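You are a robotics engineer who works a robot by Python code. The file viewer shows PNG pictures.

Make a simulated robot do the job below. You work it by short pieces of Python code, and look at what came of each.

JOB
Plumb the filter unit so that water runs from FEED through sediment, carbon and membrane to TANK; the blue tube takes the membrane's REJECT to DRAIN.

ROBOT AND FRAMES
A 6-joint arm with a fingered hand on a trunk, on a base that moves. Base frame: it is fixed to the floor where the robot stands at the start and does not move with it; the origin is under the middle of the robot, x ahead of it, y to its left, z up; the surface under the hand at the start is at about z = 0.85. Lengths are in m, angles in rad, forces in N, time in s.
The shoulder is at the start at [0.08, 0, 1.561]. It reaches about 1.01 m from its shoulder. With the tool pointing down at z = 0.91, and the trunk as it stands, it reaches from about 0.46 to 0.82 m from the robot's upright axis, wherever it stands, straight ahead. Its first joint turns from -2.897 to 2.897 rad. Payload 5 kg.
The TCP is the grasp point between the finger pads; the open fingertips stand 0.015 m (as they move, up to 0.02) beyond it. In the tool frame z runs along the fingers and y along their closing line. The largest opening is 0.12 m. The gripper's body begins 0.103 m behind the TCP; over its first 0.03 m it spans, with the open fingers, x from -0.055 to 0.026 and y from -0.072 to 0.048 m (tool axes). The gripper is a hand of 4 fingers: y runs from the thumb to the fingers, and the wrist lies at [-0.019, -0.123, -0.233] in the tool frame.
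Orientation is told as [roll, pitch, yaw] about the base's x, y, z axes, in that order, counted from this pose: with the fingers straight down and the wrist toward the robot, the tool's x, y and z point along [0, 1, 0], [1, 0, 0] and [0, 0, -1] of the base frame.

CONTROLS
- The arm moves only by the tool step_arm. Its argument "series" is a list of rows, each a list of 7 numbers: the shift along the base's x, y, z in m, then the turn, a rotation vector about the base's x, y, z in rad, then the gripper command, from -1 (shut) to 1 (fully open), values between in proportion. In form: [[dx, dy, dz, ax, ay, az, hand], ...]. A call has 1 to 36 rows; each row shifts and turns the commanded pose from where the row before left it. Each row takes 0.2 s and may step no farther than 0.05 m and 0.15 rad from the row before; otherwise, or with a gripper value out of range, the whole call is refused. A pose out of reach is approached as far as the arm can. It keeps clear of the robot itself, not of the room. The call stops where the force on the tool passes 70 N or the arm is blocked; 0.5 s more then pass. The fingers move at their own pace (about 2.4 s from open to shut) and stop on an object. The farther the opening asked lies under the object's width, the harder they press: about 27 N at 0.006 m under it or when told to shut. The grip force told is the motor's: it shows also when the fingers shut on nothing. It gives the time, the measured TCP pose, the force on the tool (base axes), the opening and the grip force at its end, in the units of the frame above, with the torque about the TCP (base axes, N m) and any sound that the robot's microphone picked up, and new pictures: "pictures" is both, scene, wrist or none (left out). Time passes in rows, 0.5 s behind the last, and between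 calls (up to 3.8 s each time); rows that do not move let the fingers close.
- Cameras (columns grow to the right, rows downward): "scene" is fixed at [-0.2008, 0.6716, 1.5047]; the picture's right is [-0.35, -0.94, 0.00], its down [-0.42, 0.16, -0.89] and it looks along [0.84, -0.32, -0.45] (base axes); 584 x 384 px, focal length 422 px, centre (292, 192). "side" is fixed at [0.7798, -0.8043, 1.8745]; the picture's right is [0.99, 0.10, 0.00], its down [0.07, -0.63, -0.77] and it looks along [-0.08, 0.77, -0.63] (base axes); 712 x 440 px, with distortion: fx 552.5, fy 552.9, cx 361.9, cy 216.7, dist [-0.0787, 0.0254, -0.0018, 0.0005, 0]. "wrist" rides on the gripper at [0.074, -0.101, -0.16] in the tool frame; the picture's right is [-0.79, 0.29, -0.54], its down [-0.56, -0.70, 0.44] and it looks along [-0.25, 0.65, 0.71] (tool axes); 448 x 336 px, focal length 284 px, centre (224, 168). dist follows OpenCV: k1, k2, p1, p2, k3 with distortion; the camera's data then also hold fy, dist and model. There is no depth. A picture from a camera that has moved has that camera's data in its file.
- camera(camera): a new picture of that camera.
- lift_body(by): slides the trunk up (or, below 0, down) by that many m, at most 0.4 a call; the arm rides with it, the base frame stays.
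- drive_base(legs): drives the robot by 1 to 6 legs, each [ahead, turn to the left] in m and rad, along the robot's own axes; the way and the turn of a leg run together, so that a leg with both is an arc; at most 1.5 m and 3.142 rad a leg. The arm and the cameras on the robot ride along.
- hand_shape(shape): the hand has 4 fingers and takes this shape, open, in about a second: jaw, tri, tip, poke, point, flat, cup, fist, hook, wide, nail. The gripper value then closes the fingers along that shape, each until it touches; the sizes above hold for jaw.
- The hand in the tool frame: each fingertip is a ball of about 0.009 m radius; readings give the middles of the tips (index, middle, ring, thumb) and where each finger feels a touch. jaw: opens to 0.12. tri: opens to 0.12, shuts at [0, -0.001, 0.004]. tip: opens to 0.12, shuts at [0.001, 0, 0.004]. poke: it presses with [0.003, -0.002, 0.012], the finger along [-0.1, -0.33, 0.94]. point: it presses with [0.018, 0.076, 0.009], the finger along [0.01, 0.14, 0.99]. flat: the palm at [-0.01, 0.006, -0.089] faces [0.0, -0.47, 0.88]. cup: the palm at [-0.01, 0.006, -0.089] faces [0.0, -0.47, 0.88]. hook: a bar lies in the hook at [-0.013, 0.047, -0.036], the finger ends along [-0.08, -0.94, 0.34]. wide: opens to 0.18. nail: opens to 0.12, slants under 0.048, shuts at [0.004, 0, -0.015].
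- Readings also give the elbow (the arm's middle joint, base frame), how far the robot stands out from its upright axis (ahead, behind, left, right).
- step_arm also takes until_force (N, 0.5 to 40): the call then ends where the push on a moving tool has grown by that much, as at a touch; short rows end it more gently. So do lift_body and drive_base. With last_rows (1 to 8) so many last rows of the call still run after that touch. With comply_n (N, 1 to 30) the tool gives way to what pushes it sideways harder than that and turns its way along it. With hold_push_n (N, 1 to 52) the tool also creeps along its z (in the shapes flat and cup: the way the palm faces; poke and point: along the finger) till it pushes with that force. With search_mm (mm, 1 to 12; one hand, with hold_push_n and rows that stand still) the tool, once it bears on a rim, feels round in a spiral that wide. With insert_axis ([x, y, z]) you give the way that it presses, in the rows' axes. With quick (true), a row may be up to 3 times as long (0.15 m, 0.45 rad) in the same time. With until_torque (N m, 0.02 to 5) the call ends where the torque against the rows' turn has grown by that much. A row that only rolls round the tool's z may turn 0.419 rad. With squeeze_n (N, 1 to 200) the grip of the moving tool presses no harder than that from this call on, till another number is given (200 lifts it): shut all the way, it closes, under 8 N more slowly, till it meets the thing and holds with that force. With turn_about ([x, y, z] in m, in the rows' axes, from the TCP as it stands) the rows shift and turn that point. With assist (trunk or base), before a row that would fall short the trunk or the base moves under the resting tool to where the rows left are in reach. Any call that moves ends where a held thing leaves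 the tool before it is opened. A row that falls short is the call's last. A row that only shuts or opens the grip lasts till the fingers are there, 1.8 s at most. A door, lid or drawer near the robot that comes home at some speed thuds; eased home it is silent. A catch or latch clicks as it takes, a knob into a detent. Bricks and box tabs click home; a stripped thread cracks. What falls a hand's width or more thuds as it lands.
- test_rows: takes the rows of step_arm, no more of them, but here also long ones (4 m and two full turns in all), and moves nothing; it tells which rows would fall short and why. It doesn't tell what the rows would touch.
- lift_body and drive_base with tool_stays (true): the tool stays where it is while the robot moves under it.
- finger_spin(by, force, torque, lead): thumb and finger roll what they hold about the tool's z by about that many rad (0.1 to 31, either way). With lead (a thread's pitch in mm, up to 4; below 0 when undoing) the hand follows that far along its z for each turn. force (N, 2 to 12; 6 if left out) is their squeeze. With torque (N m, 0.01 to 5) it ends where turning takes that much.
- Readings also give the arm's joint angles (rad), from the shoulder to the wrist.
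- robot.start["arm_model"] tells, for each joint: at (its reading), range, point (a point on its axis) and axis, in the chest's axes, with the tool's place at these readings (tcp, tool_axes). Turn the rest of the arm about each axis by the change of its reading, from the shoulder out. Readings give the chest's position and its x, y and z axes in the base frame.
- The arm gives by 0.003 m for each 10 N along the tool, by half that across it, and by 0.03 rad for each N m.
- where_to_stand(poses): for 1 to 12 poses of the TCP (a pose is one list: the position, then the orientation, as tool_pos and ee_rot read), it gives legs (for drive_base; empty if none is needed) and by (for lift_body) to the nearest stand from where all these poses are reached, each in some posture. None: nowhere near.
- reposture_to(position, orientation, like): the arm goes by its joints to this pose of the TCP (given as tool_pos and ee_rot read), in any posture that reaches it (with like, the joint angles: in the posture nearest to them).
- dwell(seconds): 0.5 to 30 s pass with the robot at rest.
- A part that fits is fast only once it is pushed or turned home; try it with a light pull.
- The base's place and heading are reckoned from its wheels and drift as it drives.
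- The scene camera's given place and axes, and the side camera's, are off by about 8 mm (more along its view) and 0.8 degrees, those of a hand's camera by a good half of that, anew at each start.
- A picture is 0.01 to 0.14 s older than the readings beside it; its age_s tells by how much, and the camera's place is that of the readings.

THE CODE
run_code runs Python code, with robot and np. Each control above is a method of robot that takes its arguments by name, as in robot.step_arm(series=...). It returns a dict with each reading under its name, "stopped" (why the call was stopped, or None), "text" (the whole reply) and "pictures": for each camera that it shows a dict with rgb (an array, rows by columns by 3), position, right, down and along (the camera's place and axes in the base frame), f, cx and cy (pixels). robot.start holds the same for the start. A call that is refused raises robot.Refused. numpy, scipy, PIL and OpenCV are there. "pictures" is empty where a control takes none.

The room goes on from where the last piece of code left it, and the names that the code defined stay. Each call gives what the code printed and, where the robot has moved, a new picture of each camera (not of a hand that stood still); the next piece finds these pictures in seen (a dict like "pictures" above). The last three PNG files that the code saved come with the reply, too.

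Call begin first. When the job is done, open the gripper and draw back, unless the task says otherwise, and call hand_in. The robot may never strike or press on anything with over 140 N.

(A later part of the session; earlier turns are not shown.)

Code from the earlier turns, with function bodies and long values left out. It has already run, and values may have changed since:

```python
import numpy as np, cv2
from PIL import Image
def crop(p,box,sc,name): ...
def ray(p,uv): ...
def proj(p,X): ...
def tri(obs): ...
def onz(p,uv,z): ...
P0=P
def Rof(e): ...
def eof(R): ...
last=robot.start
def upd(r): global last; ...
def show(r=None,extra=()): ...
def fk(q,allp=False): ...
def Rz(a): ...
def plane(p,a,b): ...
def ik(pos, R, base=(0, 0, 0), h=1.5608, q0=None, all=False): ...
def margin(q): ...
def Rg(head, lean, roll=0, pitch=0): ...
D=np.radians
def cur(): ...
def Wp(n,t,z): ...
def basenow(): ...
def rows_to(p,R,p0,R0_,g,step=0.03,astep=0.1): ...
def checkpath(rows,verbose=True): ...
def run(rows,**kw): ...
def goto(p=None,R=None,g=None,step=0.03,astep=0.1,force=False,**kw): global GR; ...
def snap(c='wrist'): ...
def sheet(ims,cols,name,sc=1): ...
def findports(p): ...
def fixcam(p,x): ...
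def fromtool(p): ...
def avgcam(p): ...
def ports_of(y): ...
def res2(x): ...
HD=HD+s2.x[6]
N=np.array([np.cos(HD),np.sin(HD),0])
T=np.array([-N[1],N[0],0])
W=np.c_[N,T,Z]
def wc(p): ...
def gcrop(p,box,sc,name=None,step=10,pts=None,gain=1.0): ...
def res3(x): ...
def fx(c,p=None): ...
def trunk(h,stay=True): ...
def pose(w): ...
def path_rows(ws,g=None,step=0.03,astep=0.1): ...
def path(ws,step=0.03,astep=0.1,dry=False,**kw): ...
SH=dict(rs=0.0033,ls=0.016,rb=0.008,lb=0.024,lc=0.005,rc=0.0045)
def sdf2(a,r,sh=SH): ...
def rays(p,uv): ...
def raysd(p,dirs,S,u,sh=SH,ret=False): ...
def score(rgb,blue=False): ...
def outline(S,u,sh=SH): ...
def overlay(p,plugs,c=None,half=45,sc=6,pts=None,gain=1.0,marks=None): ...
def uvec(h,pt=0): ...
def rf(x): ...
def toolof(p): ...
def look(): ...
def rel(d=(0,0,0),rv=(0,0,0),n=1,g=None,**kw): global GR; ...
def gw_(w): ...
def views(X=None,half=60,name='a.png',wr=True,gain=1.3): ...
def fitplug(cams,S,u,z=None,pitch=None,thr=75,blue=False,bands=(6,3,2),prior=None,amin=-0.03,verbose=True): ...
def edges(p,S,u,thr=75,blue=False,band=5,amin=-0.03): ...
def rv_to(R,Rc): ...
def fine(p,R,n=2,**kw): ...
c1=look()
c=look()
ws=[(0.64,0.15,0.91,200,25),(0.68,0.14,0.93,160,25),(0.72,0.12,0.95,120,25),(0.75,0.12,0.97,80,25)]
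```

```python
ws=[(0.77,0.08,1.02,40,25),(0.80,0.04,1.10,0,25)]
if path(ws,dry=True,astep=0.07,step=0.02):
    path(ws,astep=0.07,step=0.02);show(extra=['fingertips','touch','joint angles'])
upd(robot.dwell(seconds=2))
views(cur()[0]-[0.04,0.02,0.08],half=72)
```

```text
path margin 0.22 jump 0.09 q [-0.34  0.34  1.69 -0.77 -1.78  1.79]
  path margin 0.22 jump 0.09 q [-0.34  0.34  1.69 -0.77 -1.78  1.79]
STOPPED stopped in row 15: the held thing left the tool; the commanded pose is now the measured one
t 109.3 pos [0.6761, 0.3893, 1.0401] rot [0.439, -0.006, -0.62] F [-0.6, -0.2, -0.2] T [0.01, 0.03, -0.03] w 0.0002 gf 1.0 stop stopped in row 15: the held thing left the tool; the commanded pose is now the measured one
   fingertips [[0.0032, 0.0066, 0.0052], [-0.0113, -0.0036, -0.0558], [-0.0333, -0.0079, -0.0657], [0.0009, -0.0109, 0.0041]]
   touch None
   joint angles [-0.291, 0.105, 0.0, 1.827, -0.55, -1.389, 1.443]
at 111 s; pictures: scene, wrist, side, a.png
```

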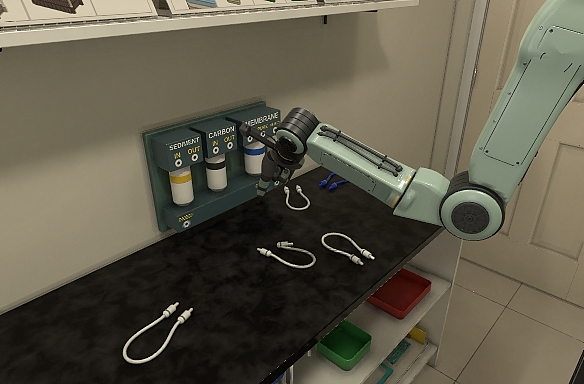

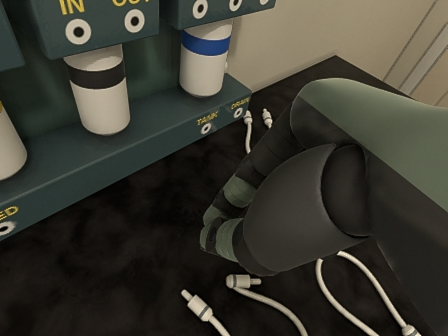

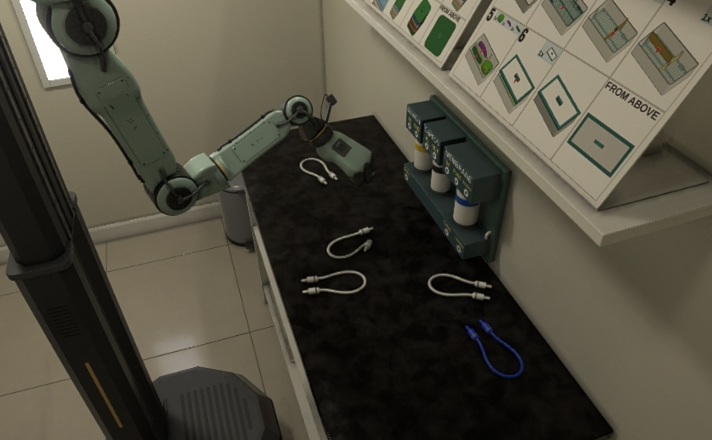

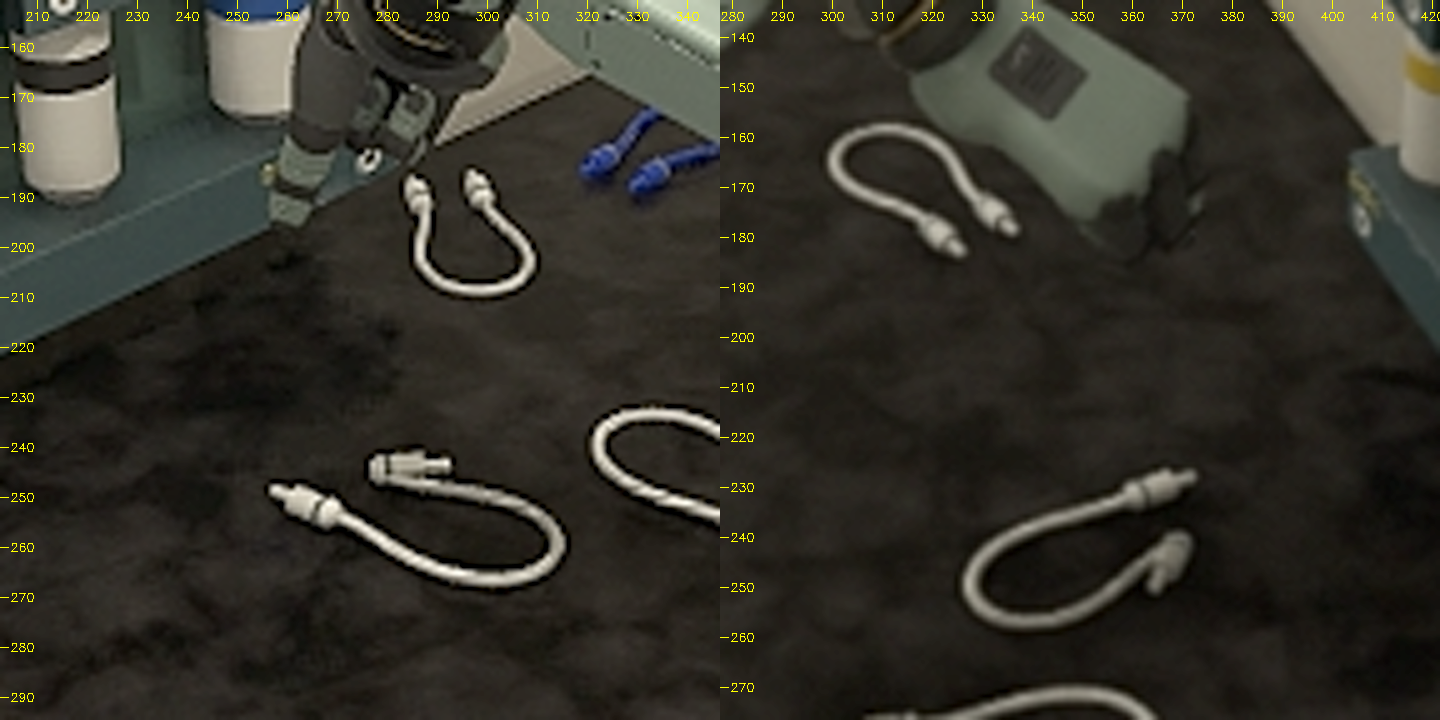

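```python
def plug_from(p,tip,rear,z=0.8595):
    a=onz(p,tip,z);b=onz(p,rear,z);u=(a-b)/np.linalg.norm(a-b);return a-SH['ls']*u,u
S,u=plug_from(fx('scene'),(257,248.3),(269,253.5));print(S@W,np.degrees(np.arctan2(u@T,u@N)))
hd=np.arctan2(u[1],u[0])
upd(robot.hand_shape(shape='nail'));GR=1
rel(g=gw_(0.026),squeeze_n=200)
trunk(1.50)
goto(S-0.045*u+[0,0,0.035],Rg(hd,D(20)))
c=look();cams=[c,fx('scene'),fx('side')]
S,u,E=fitplug([c],S,u,z=0.8595,pitch=0,thr=80,bands=(8,4,2))
S_,u_,E_=fitplug(cams,S,u,thr=[80,90,60],bands=(2,1.5))
sheet([overlay(c,[(S,u)],pts=E[0],half=36,sc=8)]+[overlay(p,[(S_,u_)],pts=e,half=18,sc=16) for p,e in zip(cams[1:],E_[1:])],3,'a.png')
```

```text
[0.783  0.0722 0.8595] 7.157082334818558
  err [ 0.0023  0.0012 -0.001 ] 0.004
fit n [255] rms 0.38 S [0.7831 0.0721 0.8596] head 8.1 pitch 0.0
fit n [254, 50, 32] rms 0.26 S [0.7818 0.0747 0.8651] head 7.0 pitch -1.9
at 118 s; pictures: scene, wrist, side, a.png
```

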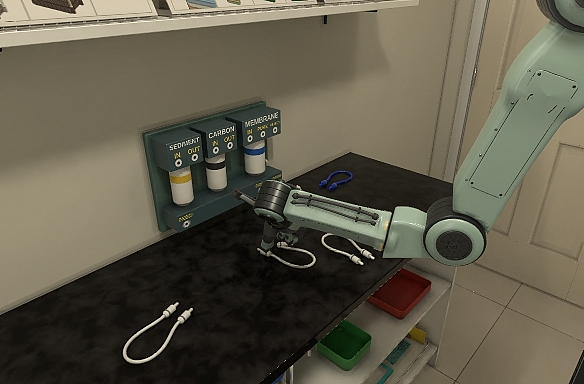

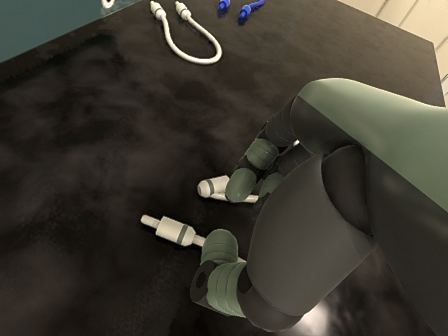

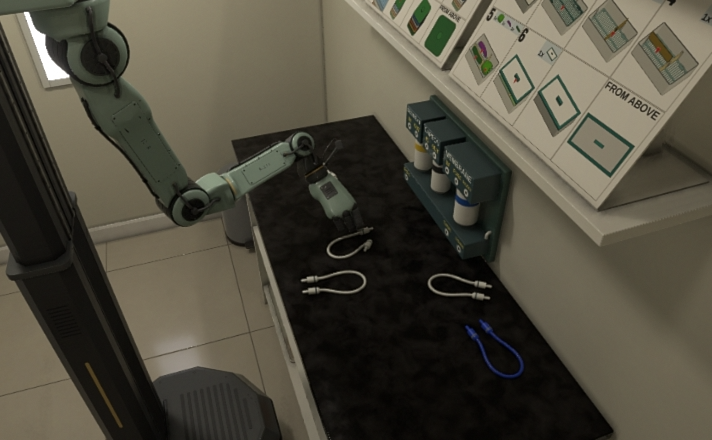

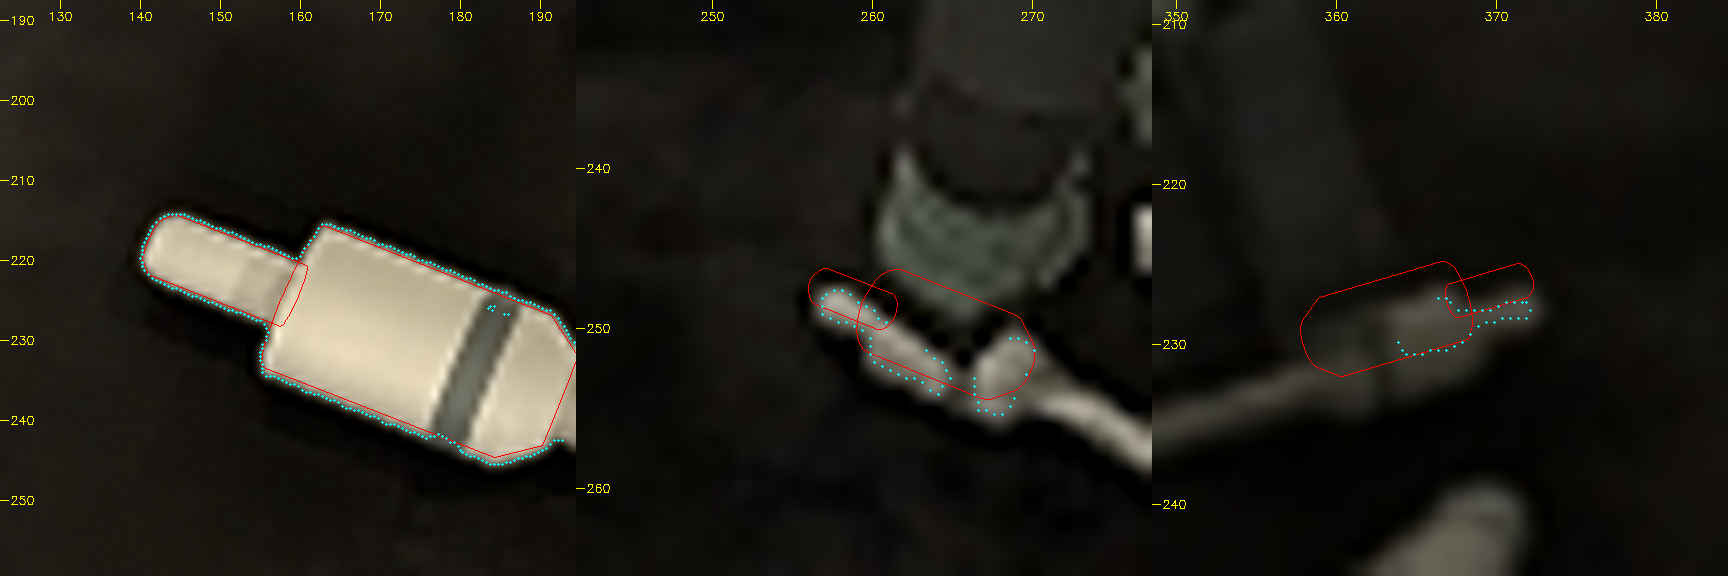

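```python
SH.update(rs=0.0032,ls=0.015,rb=0.0075,lb=0.024,lc=0.004,rc=0.0046)
NAIL=np.array([0.0037,0,-0.0155])
hd=np.arctan2(u[1],u[0]);Rgr=Rg(hd,D(20));gp=S-0.0135*u-Rgr@NAIL
goto(gp+[0,0,0.025],Rgr)
fine(gp+[0,0,0.009],Rgr,n=3,until_force=3);show(extra=['fingertips','touch'])
if not last['stopped']:
    r=rel([0,0,-0.012],n=12,until_force=3);show(extra=['fingertips','touch'])
r=run([[0,0,-0.001,0,0,0,GR]]+[[0]*6+[GR]]*3);show(extra=['fingertips','touch','mean force'])
c=look();print('err',(c['tp']-gp)@W)
Image.fromarray(overlay(c,[(S,u)],c=(225,215),half=60,sc=7,gain=1.2)).save('b.png');views(half=45,gain=1.6)
```

```text
t 119.9 pos [0.6694, 0.3877, 0.8523] rot [0.349, 0.003, -0.99] F [0.1, -1.4, 0.4] T [0.0, 0.01, 0.02] w 0.0257 gf 0.0 stop None
   fingertips [[0.0042, 0.0228, -0.0152], [-0.0108, -0.0038, -0.0559], [-0.033, -0.0076, -0.0651], [0.0034, -0.0233, -0.0151]]
   touch None
STOPPED stopped in row 12: the force on the tool changed by as much as was asked; the commanded pose now lies on the row's line, as far along as the tool got
t 122.8 pos [0.6697, 0.3891, 0.8448] rot [0.349, 0.003, -0.991] F [-0.1, 0.2, 2.8] T [0.0, 0.03, -0.04] w 0.0266 gf 0.0 stop stopped in row 12: the force on the tool changed by as much as was asked; the commanded pose now lies on the row's line, as far along as the tool got
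   fingertips [[0.0042, 0.0228, -0.0152], [-0.0108, -0.0038, -0.0559], [-0.033, -0.0076, -0.0651], [0.003, -0.0235, -0.017]]
   touch [None, None, None, [-0.0017, -0.019, -0.0074]]
t 123.7 pos [0.6699, 0.3892, 0.8446] rot [0.349, 0.005, -0.991] F [0.7, -0.3, 4.5] T [0.08, 0.11, 0.03] w 0.0274 gf 0.1 stop None
   fingertips [[0.0042, 0.0228, -0.0152], [-0.0108, -0.0038, -0.0559], [-0.033, -0.0076, -0.0651], [0.003, -0.0235, -0.017]]
   touch [None, None, None, [-0.0028, -0.0223, -0.0071]]
   mean force [0.67, -0.77, 4.14]
err [-0.0001  0.0008  0.001 ]
at 124 s; pictures: scene, wrist, side, b.png, a.png
```

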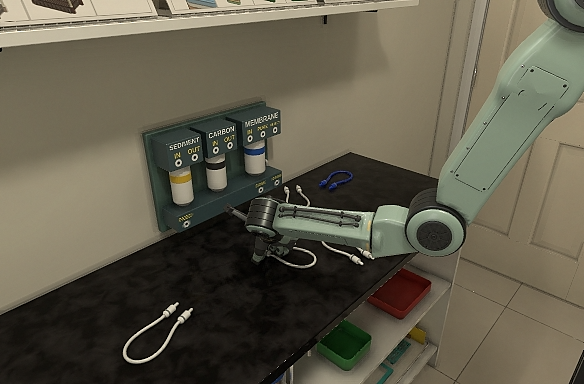

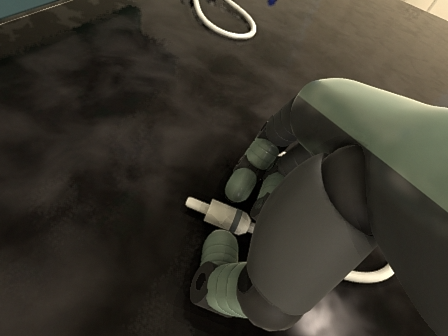

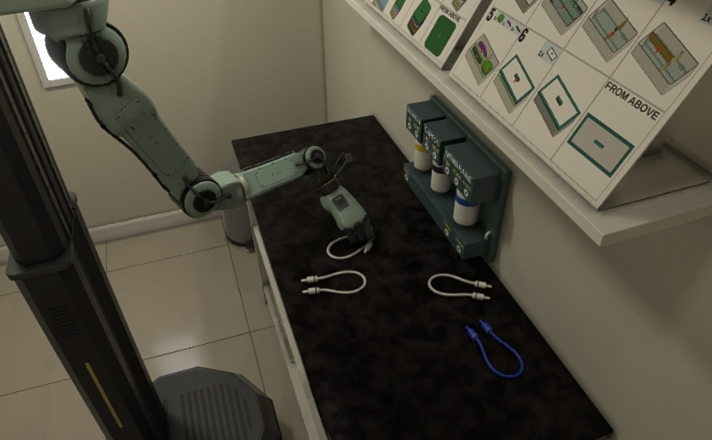

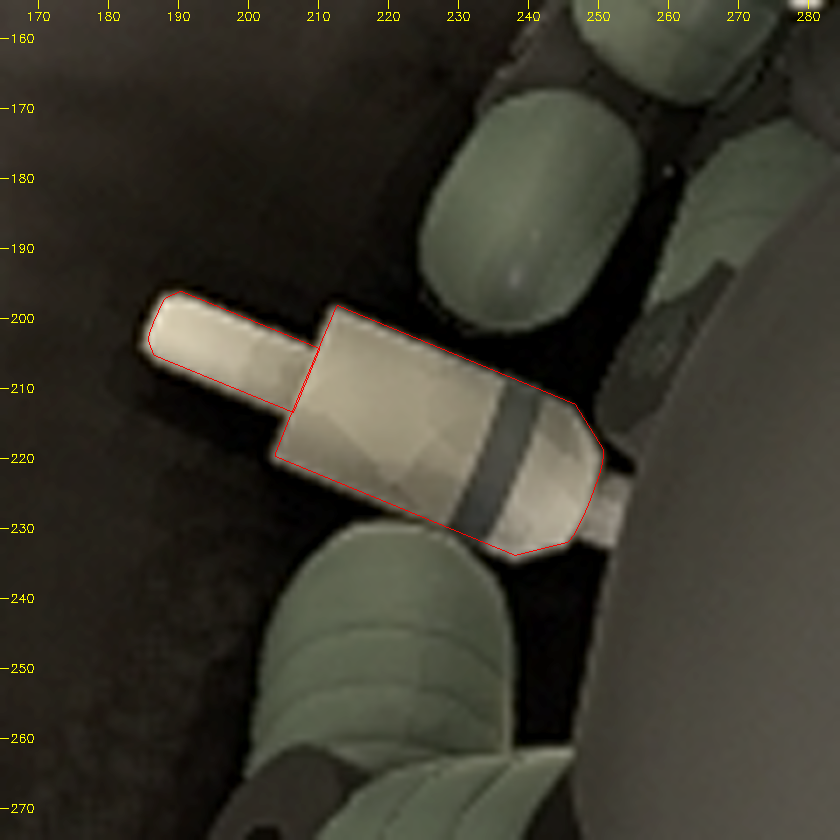

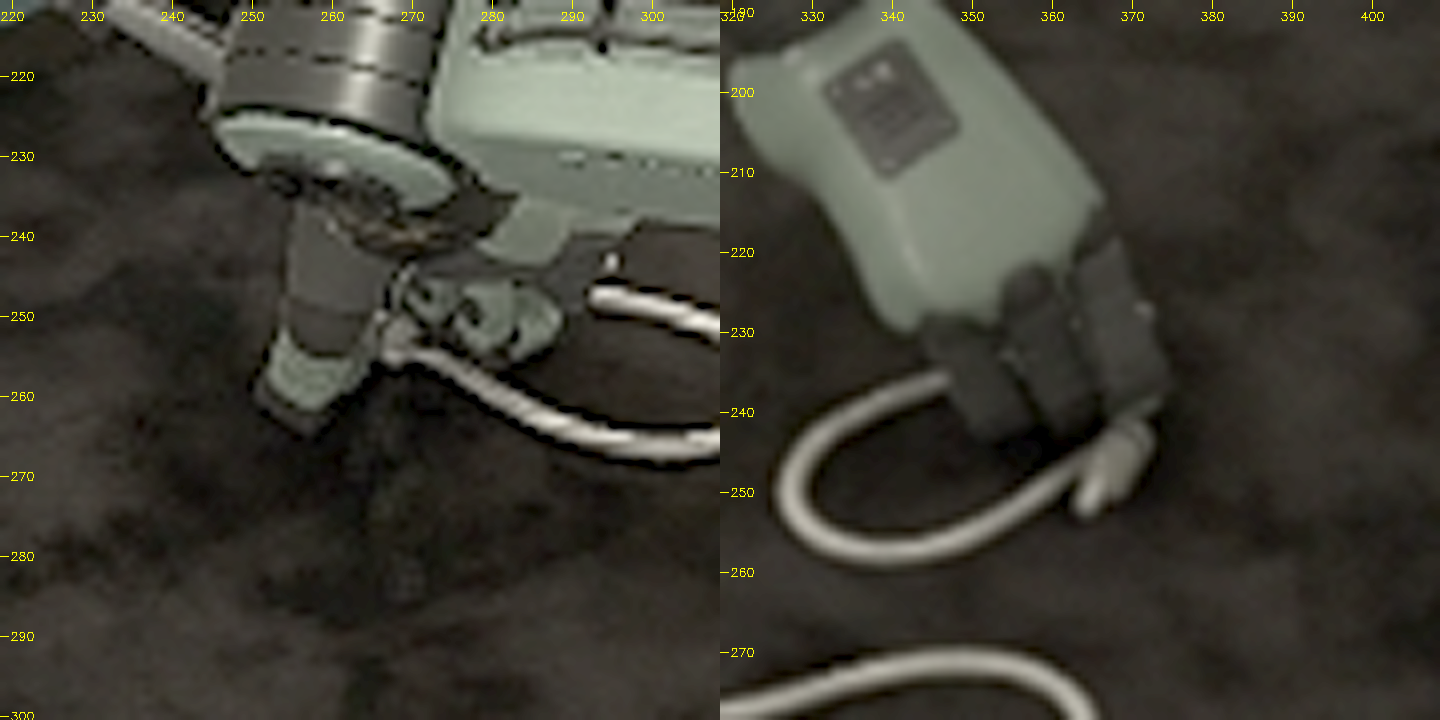

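```python
def fs(): 
    f=last['fingertips'];t=last.get('touch') or [None]*4
    print('   gf',last['gripper_force'],'w',last['width'],'idx',f[0],'th',f[3],'touch',t,'F',last.get('mean force',last['wrist_force']))
r=rel(n=4,g=-1,squeeze_n=5,hold_push_n=3);fs();ims=[look()]
r=rel([0,0,0.010],n=4);fs();ims.append(look())
for sq in (10,16,27):
    if last['stopped']: break
    r=rel(n=5,squeeze_n=sq);fs();ims.append(look())
sheet([overlay(x,[],c=(222,215),half=45,sc=5,gain=1.2) for x in ims],3,'a.png')
```

```text
gf 5.0 w 0.0112 idx [0.005, 0.0124, -0.0147] th [0.0028, -0.0176, -0.017] touch [[0.0049, 0.0047, -0.0139], None, None, [0.0009, -0.0107, -0.0114]] F [-0.72, 0.53, 2.56]
   gf 3.2 w 0.0084 idx [0.0049, 0.012, -0.0144] th [0.0029, -0.0183, -0.0164] touch [[0.0044, 0.0049, -0.0131], None, None, [0.0014, -0.0095, -0.0134]] F [-0.3, -0.5, -0.5]
   gf 4.1 w 0.0085 idx [0.005, 0.0113, -0.0153] th [0.0029, -0.0182, -0.0165] touch [[0.004, 0.0055, -0.0144], None, None, [0.003, -0.0105, -0.014]] F [-0.25, 0.04, -0.14]
   gf 7.1 w 0.007 idx [0.0058, 0.0108, -0.0145] th [0.0036, -0.0171, -0.0167] touch [[0.0037, 0.0048, -0.0125], None, None, [0.0033, -0.01, -0.0143]] F [0.05, 0.01, -0.22]
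   gf 12.2 w 0.0066 idx [0.0058, 0.0108, -0.0145] th [0.0036, -0.0171, -0.0167] touch [[0.0042, 0.0048, -0.012], None, None, [0.0033, -0.0098, -0.0133]] F [-0.28, -0.16, 0.02]
at 130 s; pictures: scene, wrist, side, a.png
```

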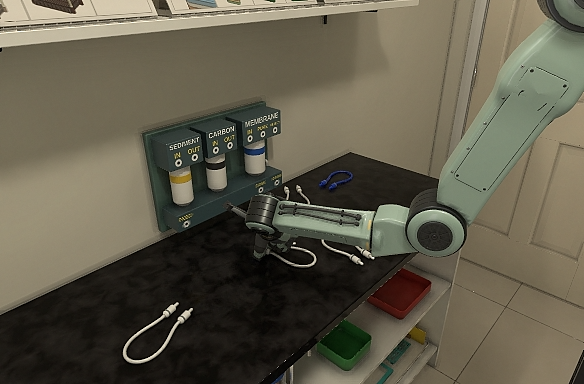

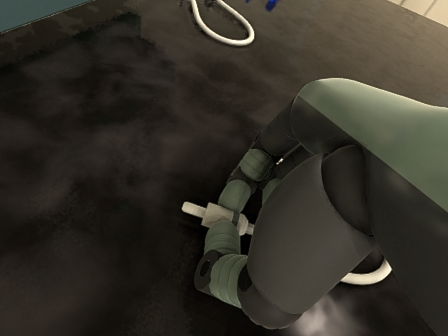

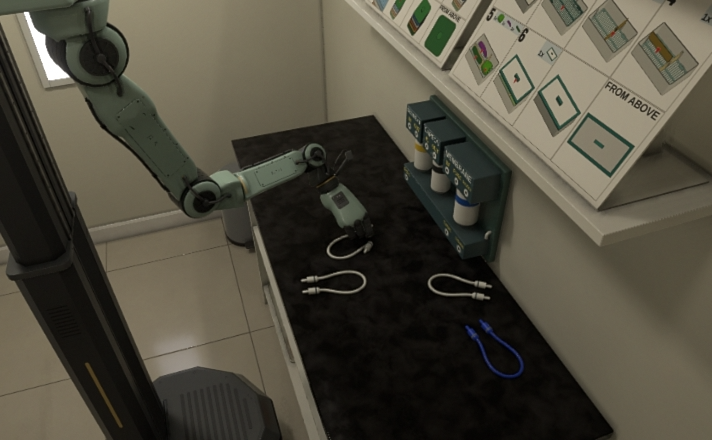

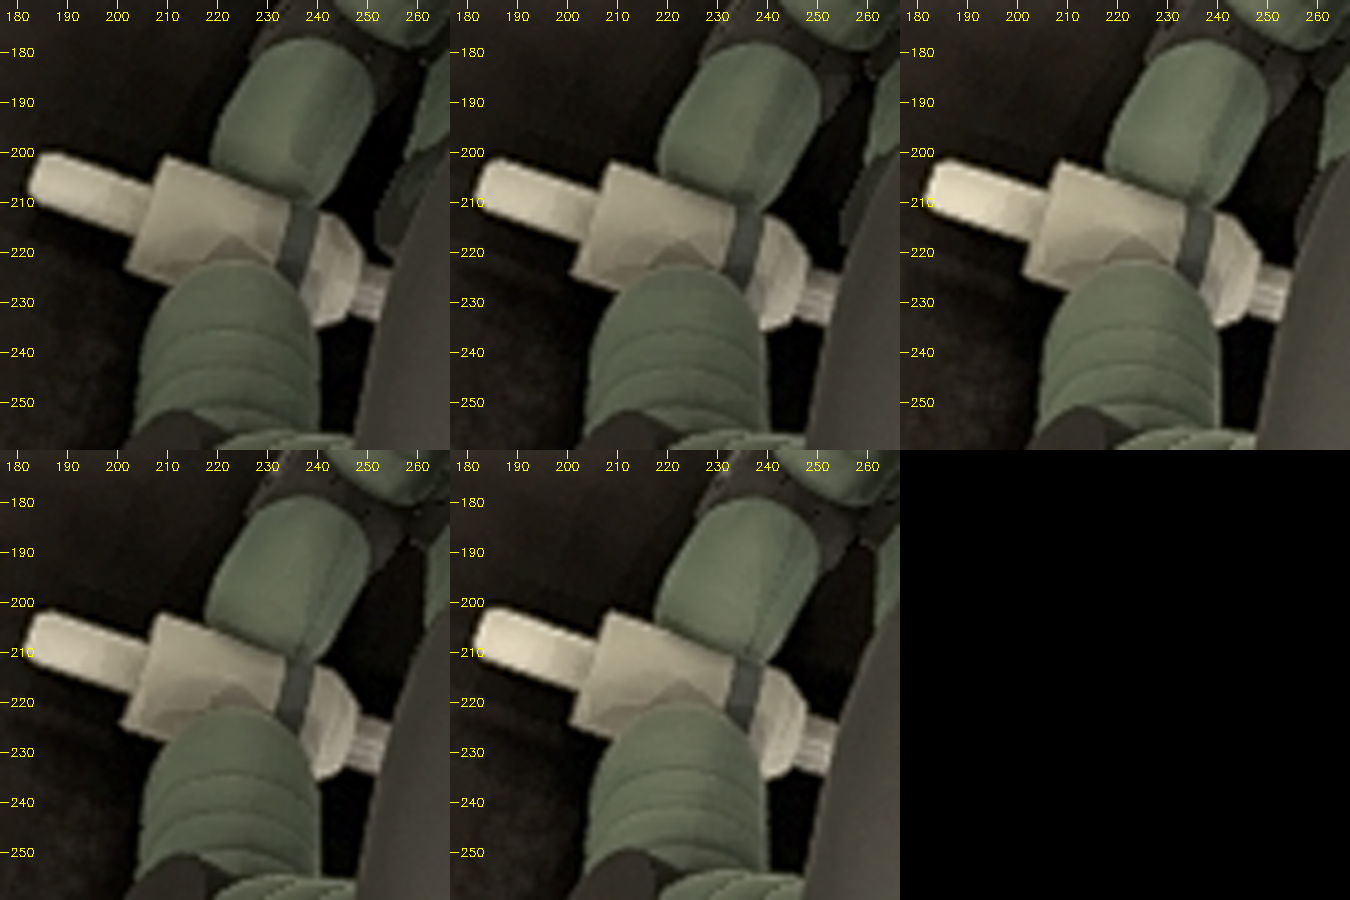

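```python
ims=[look()]
r=rel(n=6,squeeze_n=40);fs();ims.append(look())
for dz in (0.03,0.04,0.04):
    if last['stopped']: break
    p,R=cur();goto(p+[0,0,dz],R,step=0.01);fs();ims.append(look())
upd(robot.dwell(seconds=3));fs();ims.append(look())
sheet([overlay(x,[],c=(222,215),half=45,sc=5,gain=1.2) for x in ims],3,'b.png')
views(cur()[0]-[0.04,0.02,0.04],half=60)
```

```text
gf 12.4 w 0.0066 idx [0.0058, 0.0108, -0.0145] th [0.0036, -0.0171, -0.0167] touch [[0.0037, 0.0045, -0.0131], None, None, [0.0031, -0.0099, -0.0147]] F [0.27, -0.13, -0.25]
  err [-0.0016  0.0002  0.0014] 0.002
   gf 12.2 w 0.0066 idx [0.0058, 0.0108, -0.0145] th [0.0036, -0.0171, -0.0167] touch [[0.0034, 0.0048, -0.0138], None, None, [0.0027, -0.0101, -0.0141]] F [0.3, -0.1, -0.1]
  err [-0.0008 -0.0015 -0.0022] 0.001
   gf 12.3 w 0.0066 idx [0.0058, 0.0108, -0.0145] th [0.0036, -0.0171, -0.0167] touch [[0.0041, 0.0058, -0.013], None, None, [0.0029, -0.0098, -0.0142]] F [0.5, 0.7, -0.5]
   gf 12.0 w 0.0066 idx [0.0058, 0.0108, -0.0145] th [0.0036, -0.0171, -0.0167] touch [[0.0046, 0.0051, -0.0129], None, None, [0.0029, -0.0099, -0.0138]] F [0.1, 0.8, -0.7]
   gf 12.1 w 0.0066 idx [0.0058, 0.0108, -0.0145] th [0.0036, -0.0171, -0.0167] touch [[0.0045, 0.0046, -0.0131], None, None, [0.0027, -0.0097, -0.0142]] F [0.09, 0.12, -0.2]
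at 138 s; pictures: scene, wrist, side, b.png, a.png
```

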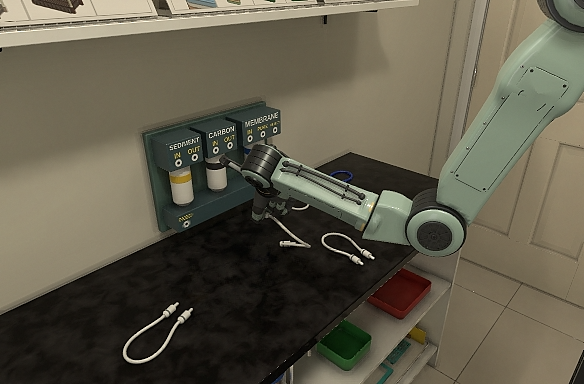

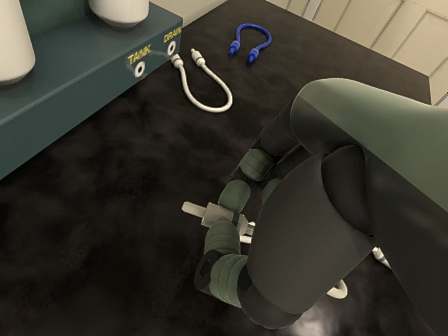

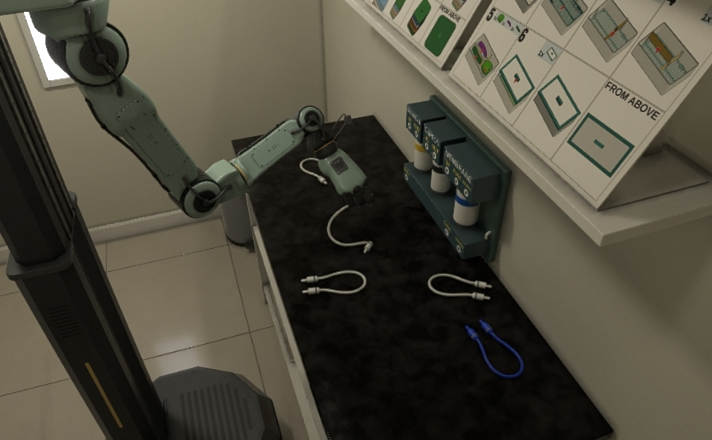

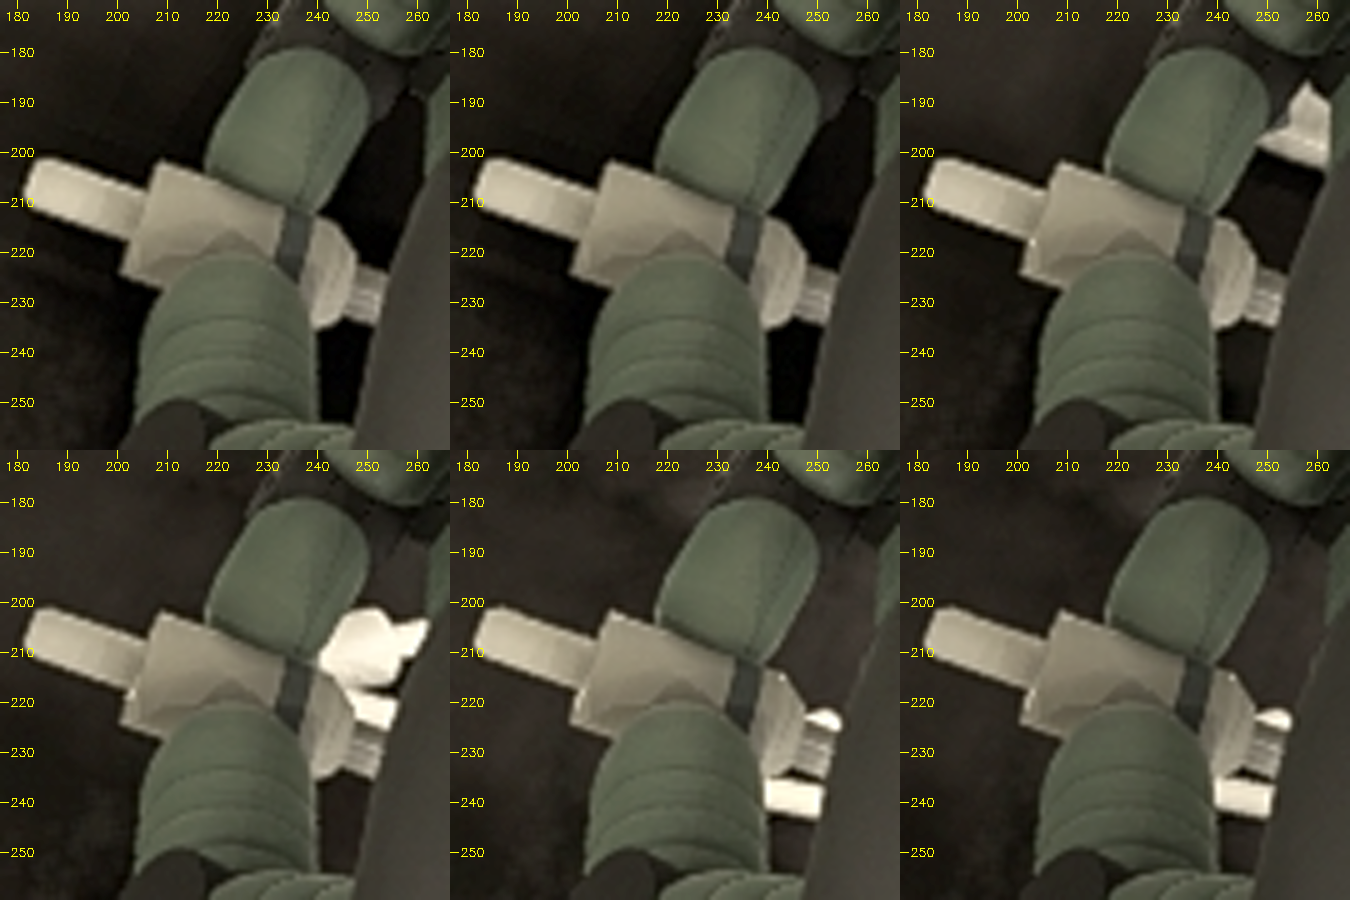

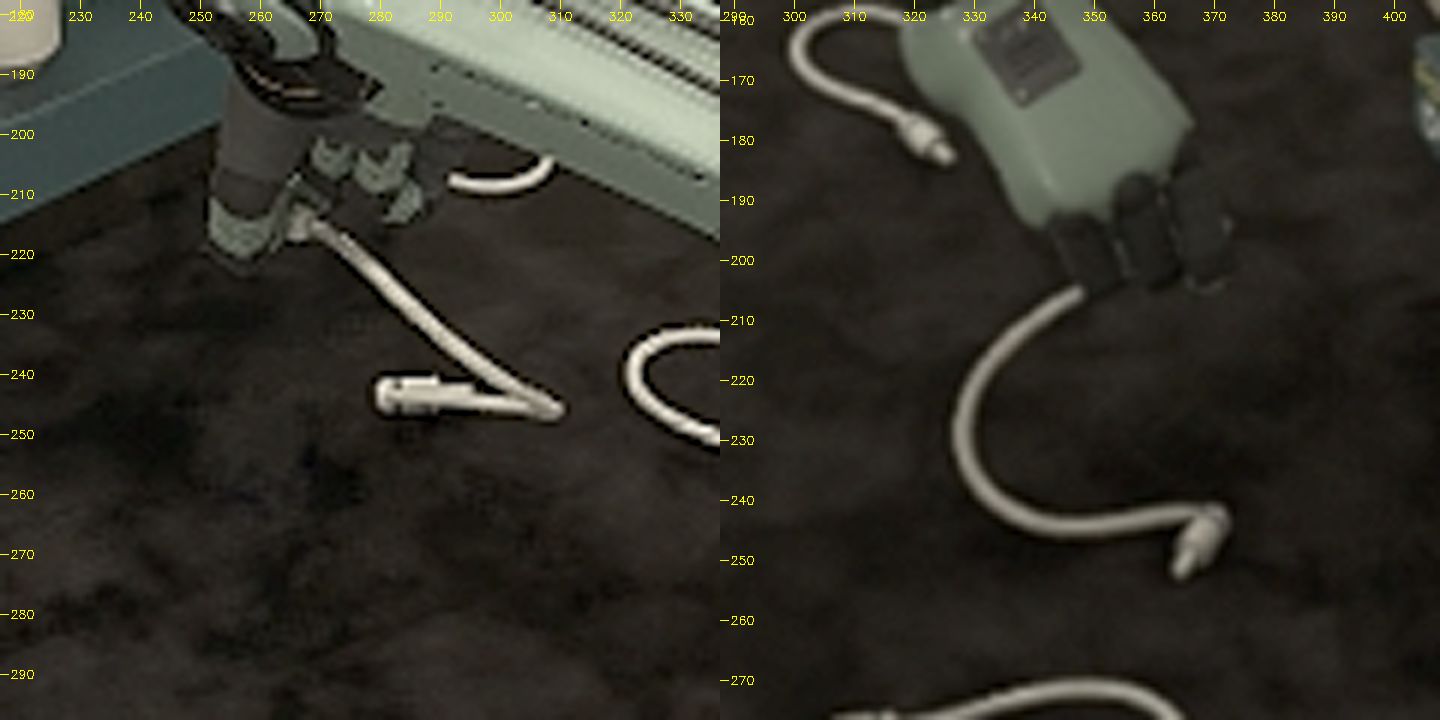

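```python
trunk(1.55)
ims=[]
for z in (1.02,1.055,1.087):
    if last['stopped']: break
    goto(Wp(0.80,0.07,z),Rg(HD+D(5),D(20)),step=0.008);fs();ims.append(look())
upd(robot.dwell(seconds=3));fs();ims.append(look())
sheet([overlay(x,[],c=(222,215),half=45,sc=4,gain=1.2) for x in ims],4,'b.png')
views(cur()[0]-[0.04,0.02,0.09],half=60)
```

```text
err [-0.0008 -0.0003  0.0021] 0.006
   gf 12.6 w 0.0066 idx [0.0058, 0.0108, -0.0145] th [0.0036, -0.0171, -0.0167] touch [[0.003, 0.0053, -0.0135], None, None, [0.0025, -0.0101, -0.0143]] F [0.2, 0.0, -0.6]
   gf 12.5 w 0.0066 idx [0.0058, 0.0108, -0.0145] th [0.0036, -0.0171, -0.0167] touch [[0.0042, 0.005, -0.0125], None, None, [0.0024, -0.0098, -0.0135]] F [0.1, -0.4, -1.1]
  err [-0.0012  0.0015  0.0011] 0.006
   gf 12.1 w 0.0066 idx [0.0058, 0.0108, -0.0145] th [0.0036, -0.0171, -0.0167] touch [[0.0048, 0.0055, -0.0126], None, None, [0.0036, -0.01, -0.0139]] F [-0.1, 0.1, -0.5]
   gf 12.6 w 0.0061 idx [0.0064, 0.0105, -0.0143] th [0.0033, -0.0158, -0.0174] touch [[0.0052, 0.005, -0.0113], None, None, [0.0045, -0.0102, -0.013]] F [0.12, -0.08, -0.36]
at 148 s; pictures: scene, wrist, side, b.png, a.png
```

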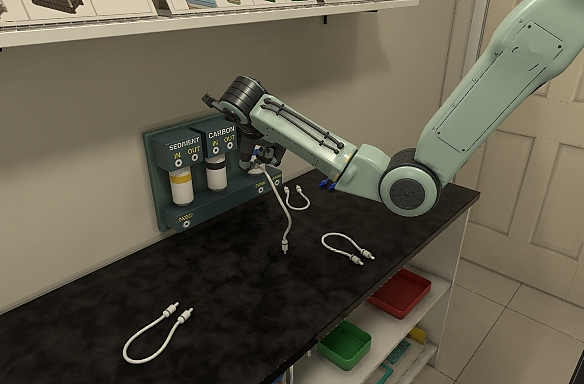

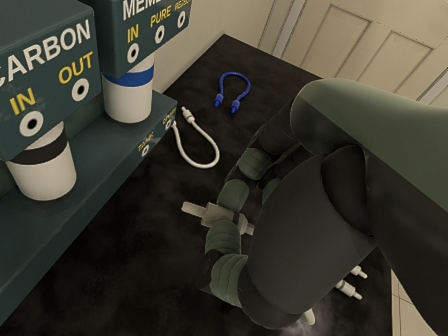

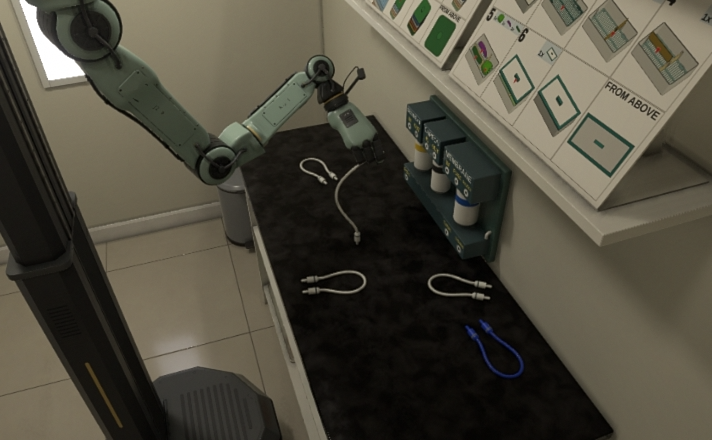

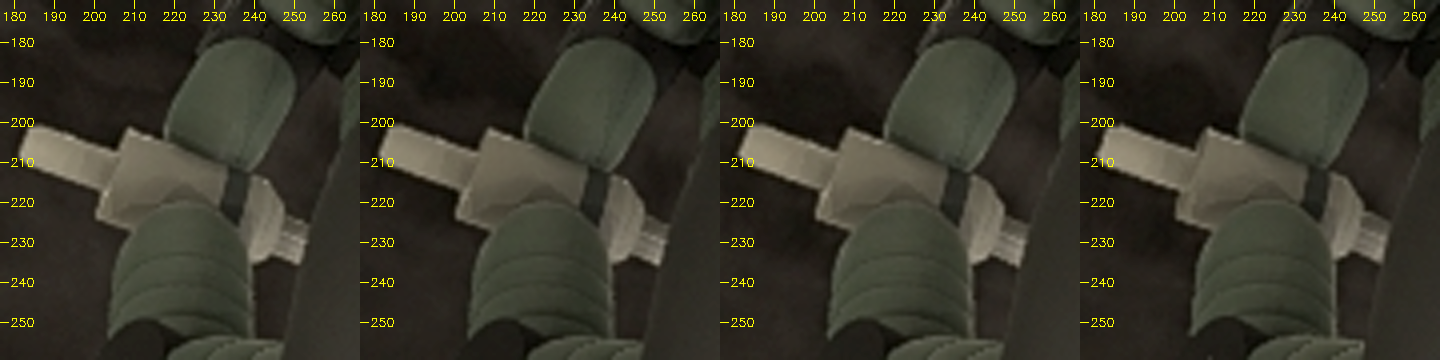

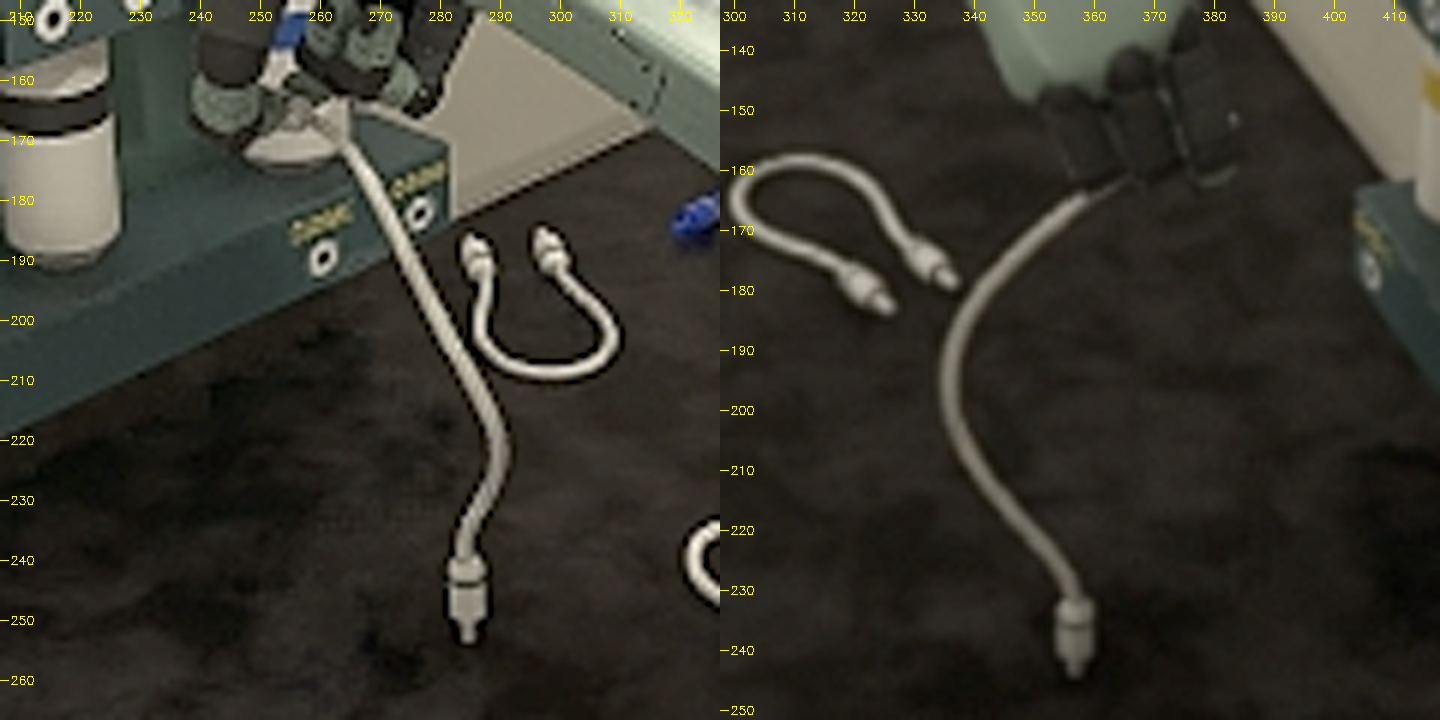

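```python
a,b_=fx('scene'),fx('side');c=look()
pin=c['tp']+c['tR']@NAIL;print('pinch',pin@W)
for nm,x,y in [('tip',(285,253.5),(356.5,244.5)),('top',(284.5,239),(356.5,231))]:
    X,e=tri([(a,np.array(x)),(b_,np.array(y))]);print(nm,X@W,(X-pin)@W,e)
print('bar corners',[tri([(a,np.array(x)),(b_,np.array(y))])[0]@W for x,y in [((281.5,171),(463.5,245)),((281.5,183.5),(463,259)),((279.7,109.5),(474,180)),((280,133),(473,203))]])
path([(0.80,0.10,1.03,0,20),(0.81,0.15,0.95,0,20),(0.82,0.17,0.90,0,20)],step=0.01)
trunk(1.47)
path([(0.82,0.17,0.853,0,20)],step=0.01)
rel([0,0,-0.012],n=12,until_force=2);show()
rel(n=2,g=gw_(0.028));rel([0,0,0.06],n=4)
views(Wp(0.76,0.15,0.86),half=60)
```

```text
pinch [0.7981 0.0716 1.104 ]
tip [0.7343 0.0317 0.8507] [-0.0638 -0.0399 -0.2533] [[0.1, 0.1], [0.1, -0.1]]
top [0.7347 0.0332 0.8978] [-0.0633 -0.0384 -0.2062] [[-0.1, -0.1], [-0.1, 0.1]]
bar corners [array([ 0.9449, -0.1745,  0.9582]), array([ 0.9482, -0.1771,  0.912 ]), array([ 0.9472, -0.1743,  1.1557]), array([ 0.9517, -0.175 ,  1.0851])]
  path margin 0.19 jump 0.07 q [-0.53  0.6   0.72 -0.72 -1.45  2.36]
  path margin 0.38 jump 0.04 q [-0.53  0.56  0.87 -0.72 -1.54  2.28]
STOPPED stopped in row 10: the force on the tool changed by as much as was asked; the commanded pose now lies on the row's line, as far along as the tool got
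t 159.3 pos [0.6727, 0.4975, 0.846] rot [0.348, -0.001, -1.138] F [0.8, 0.0, 1.7] T [0.02, 0.01, -0.01] w 0.0054 gf 13.8 stop stopped in row 10: the force on the tool changed by as much as was asked; the commanded pose now lies on the row's line, as far along as the tool got
at 162 s; pictures: scene, wrist, side, a.png
```

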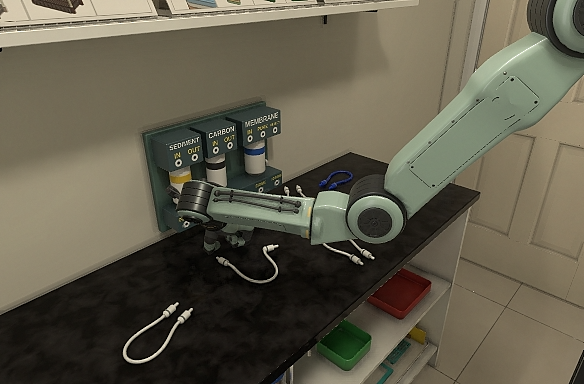

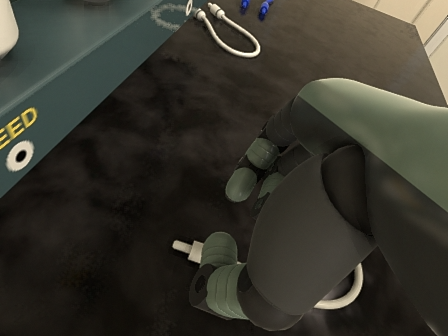

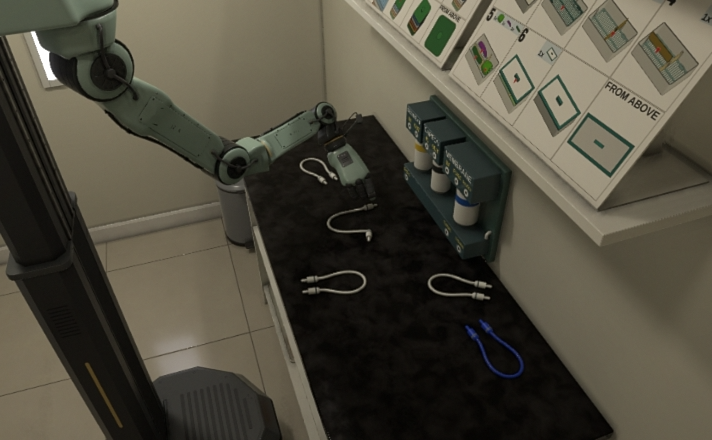

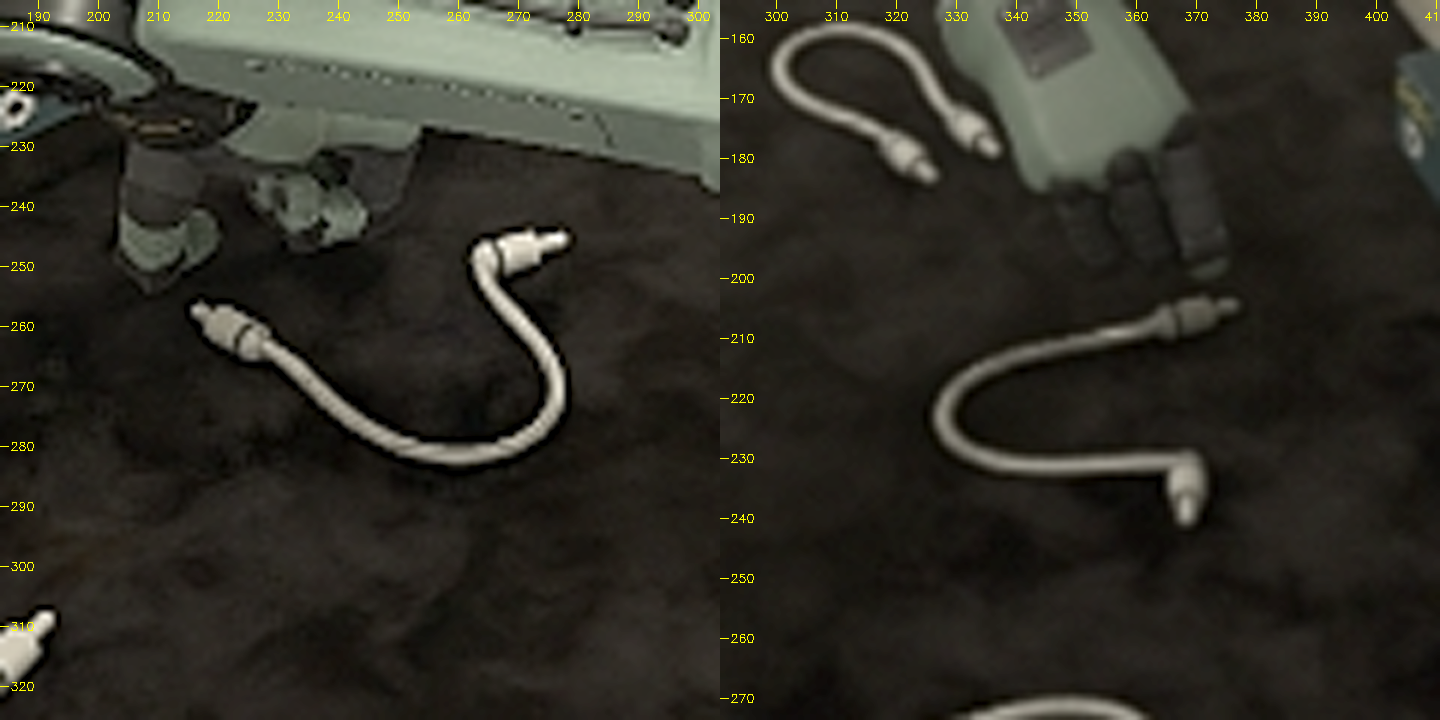

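```python
ap,e=tri([(fx('scene',P0['scene']),np.array([297.5,208.3])),(fx('side',P0['side']),np.array([428.7,283.0]))]);print(ap@W,e)
ap=onz(fx('side',P0['side']),(428.7,283.0),0.855);print(ap@W)
Rap=Rg(HD+D(54),D(10));gp=ap-Rap@NAIL;w=gp@W
for h in (1.47,1.4,1.35): print(h,ik(gp,Rap,basenow()[0],h))
trunk(1.42)
path([(0.80,0.05,0.93,20,20),(w[0]-0.03,w[1],0.91,54,10),(w[0],w[1],0.875,54,10)])
c=look();Image.fromarray(overlay(c,[],c=(215,215),half=90,sc=5,gain=1.2,marks=proj(c,ap))).save('a.png');show(extra=['joint angles'])
```

```text
[ 0.8652 -0.1682  0.8516] [[1.3, 1.2], [1.4, -1.7]]
[ 0.8576 -0.1754  0.855 ]
1.47 [ 0.2942  0.3776  0.      1.1871 -0.0849 -0.9037  0.4227]
1.4 [ 0.2942  0.3745  0.      1.397  -0.0745 -1.1098  0.4033]
1.35 [ 0.2942  0.3945  0.      1.5139 -0.0704 -1.2464  0.3925]
  path margin 0.25 jump 0.14 q [ 0.3   0.38  1.43 -0.07 -1.15  0.4 ]
t 167.1 pos [0.8497, 0.1993, 0.8737] rot [0.17, -0.003, -0.198] F [-0.1, 0.2, 0.3] T [-0.01, -0.04, 0.0] w 0.0286 gf 0.1 stop None
   joint angles [0.291, 0.375, 0.0, 1.44, -0.08, -1.152, 0.401]
at 167 s; pictures: scene, wrist, side, a.png
```

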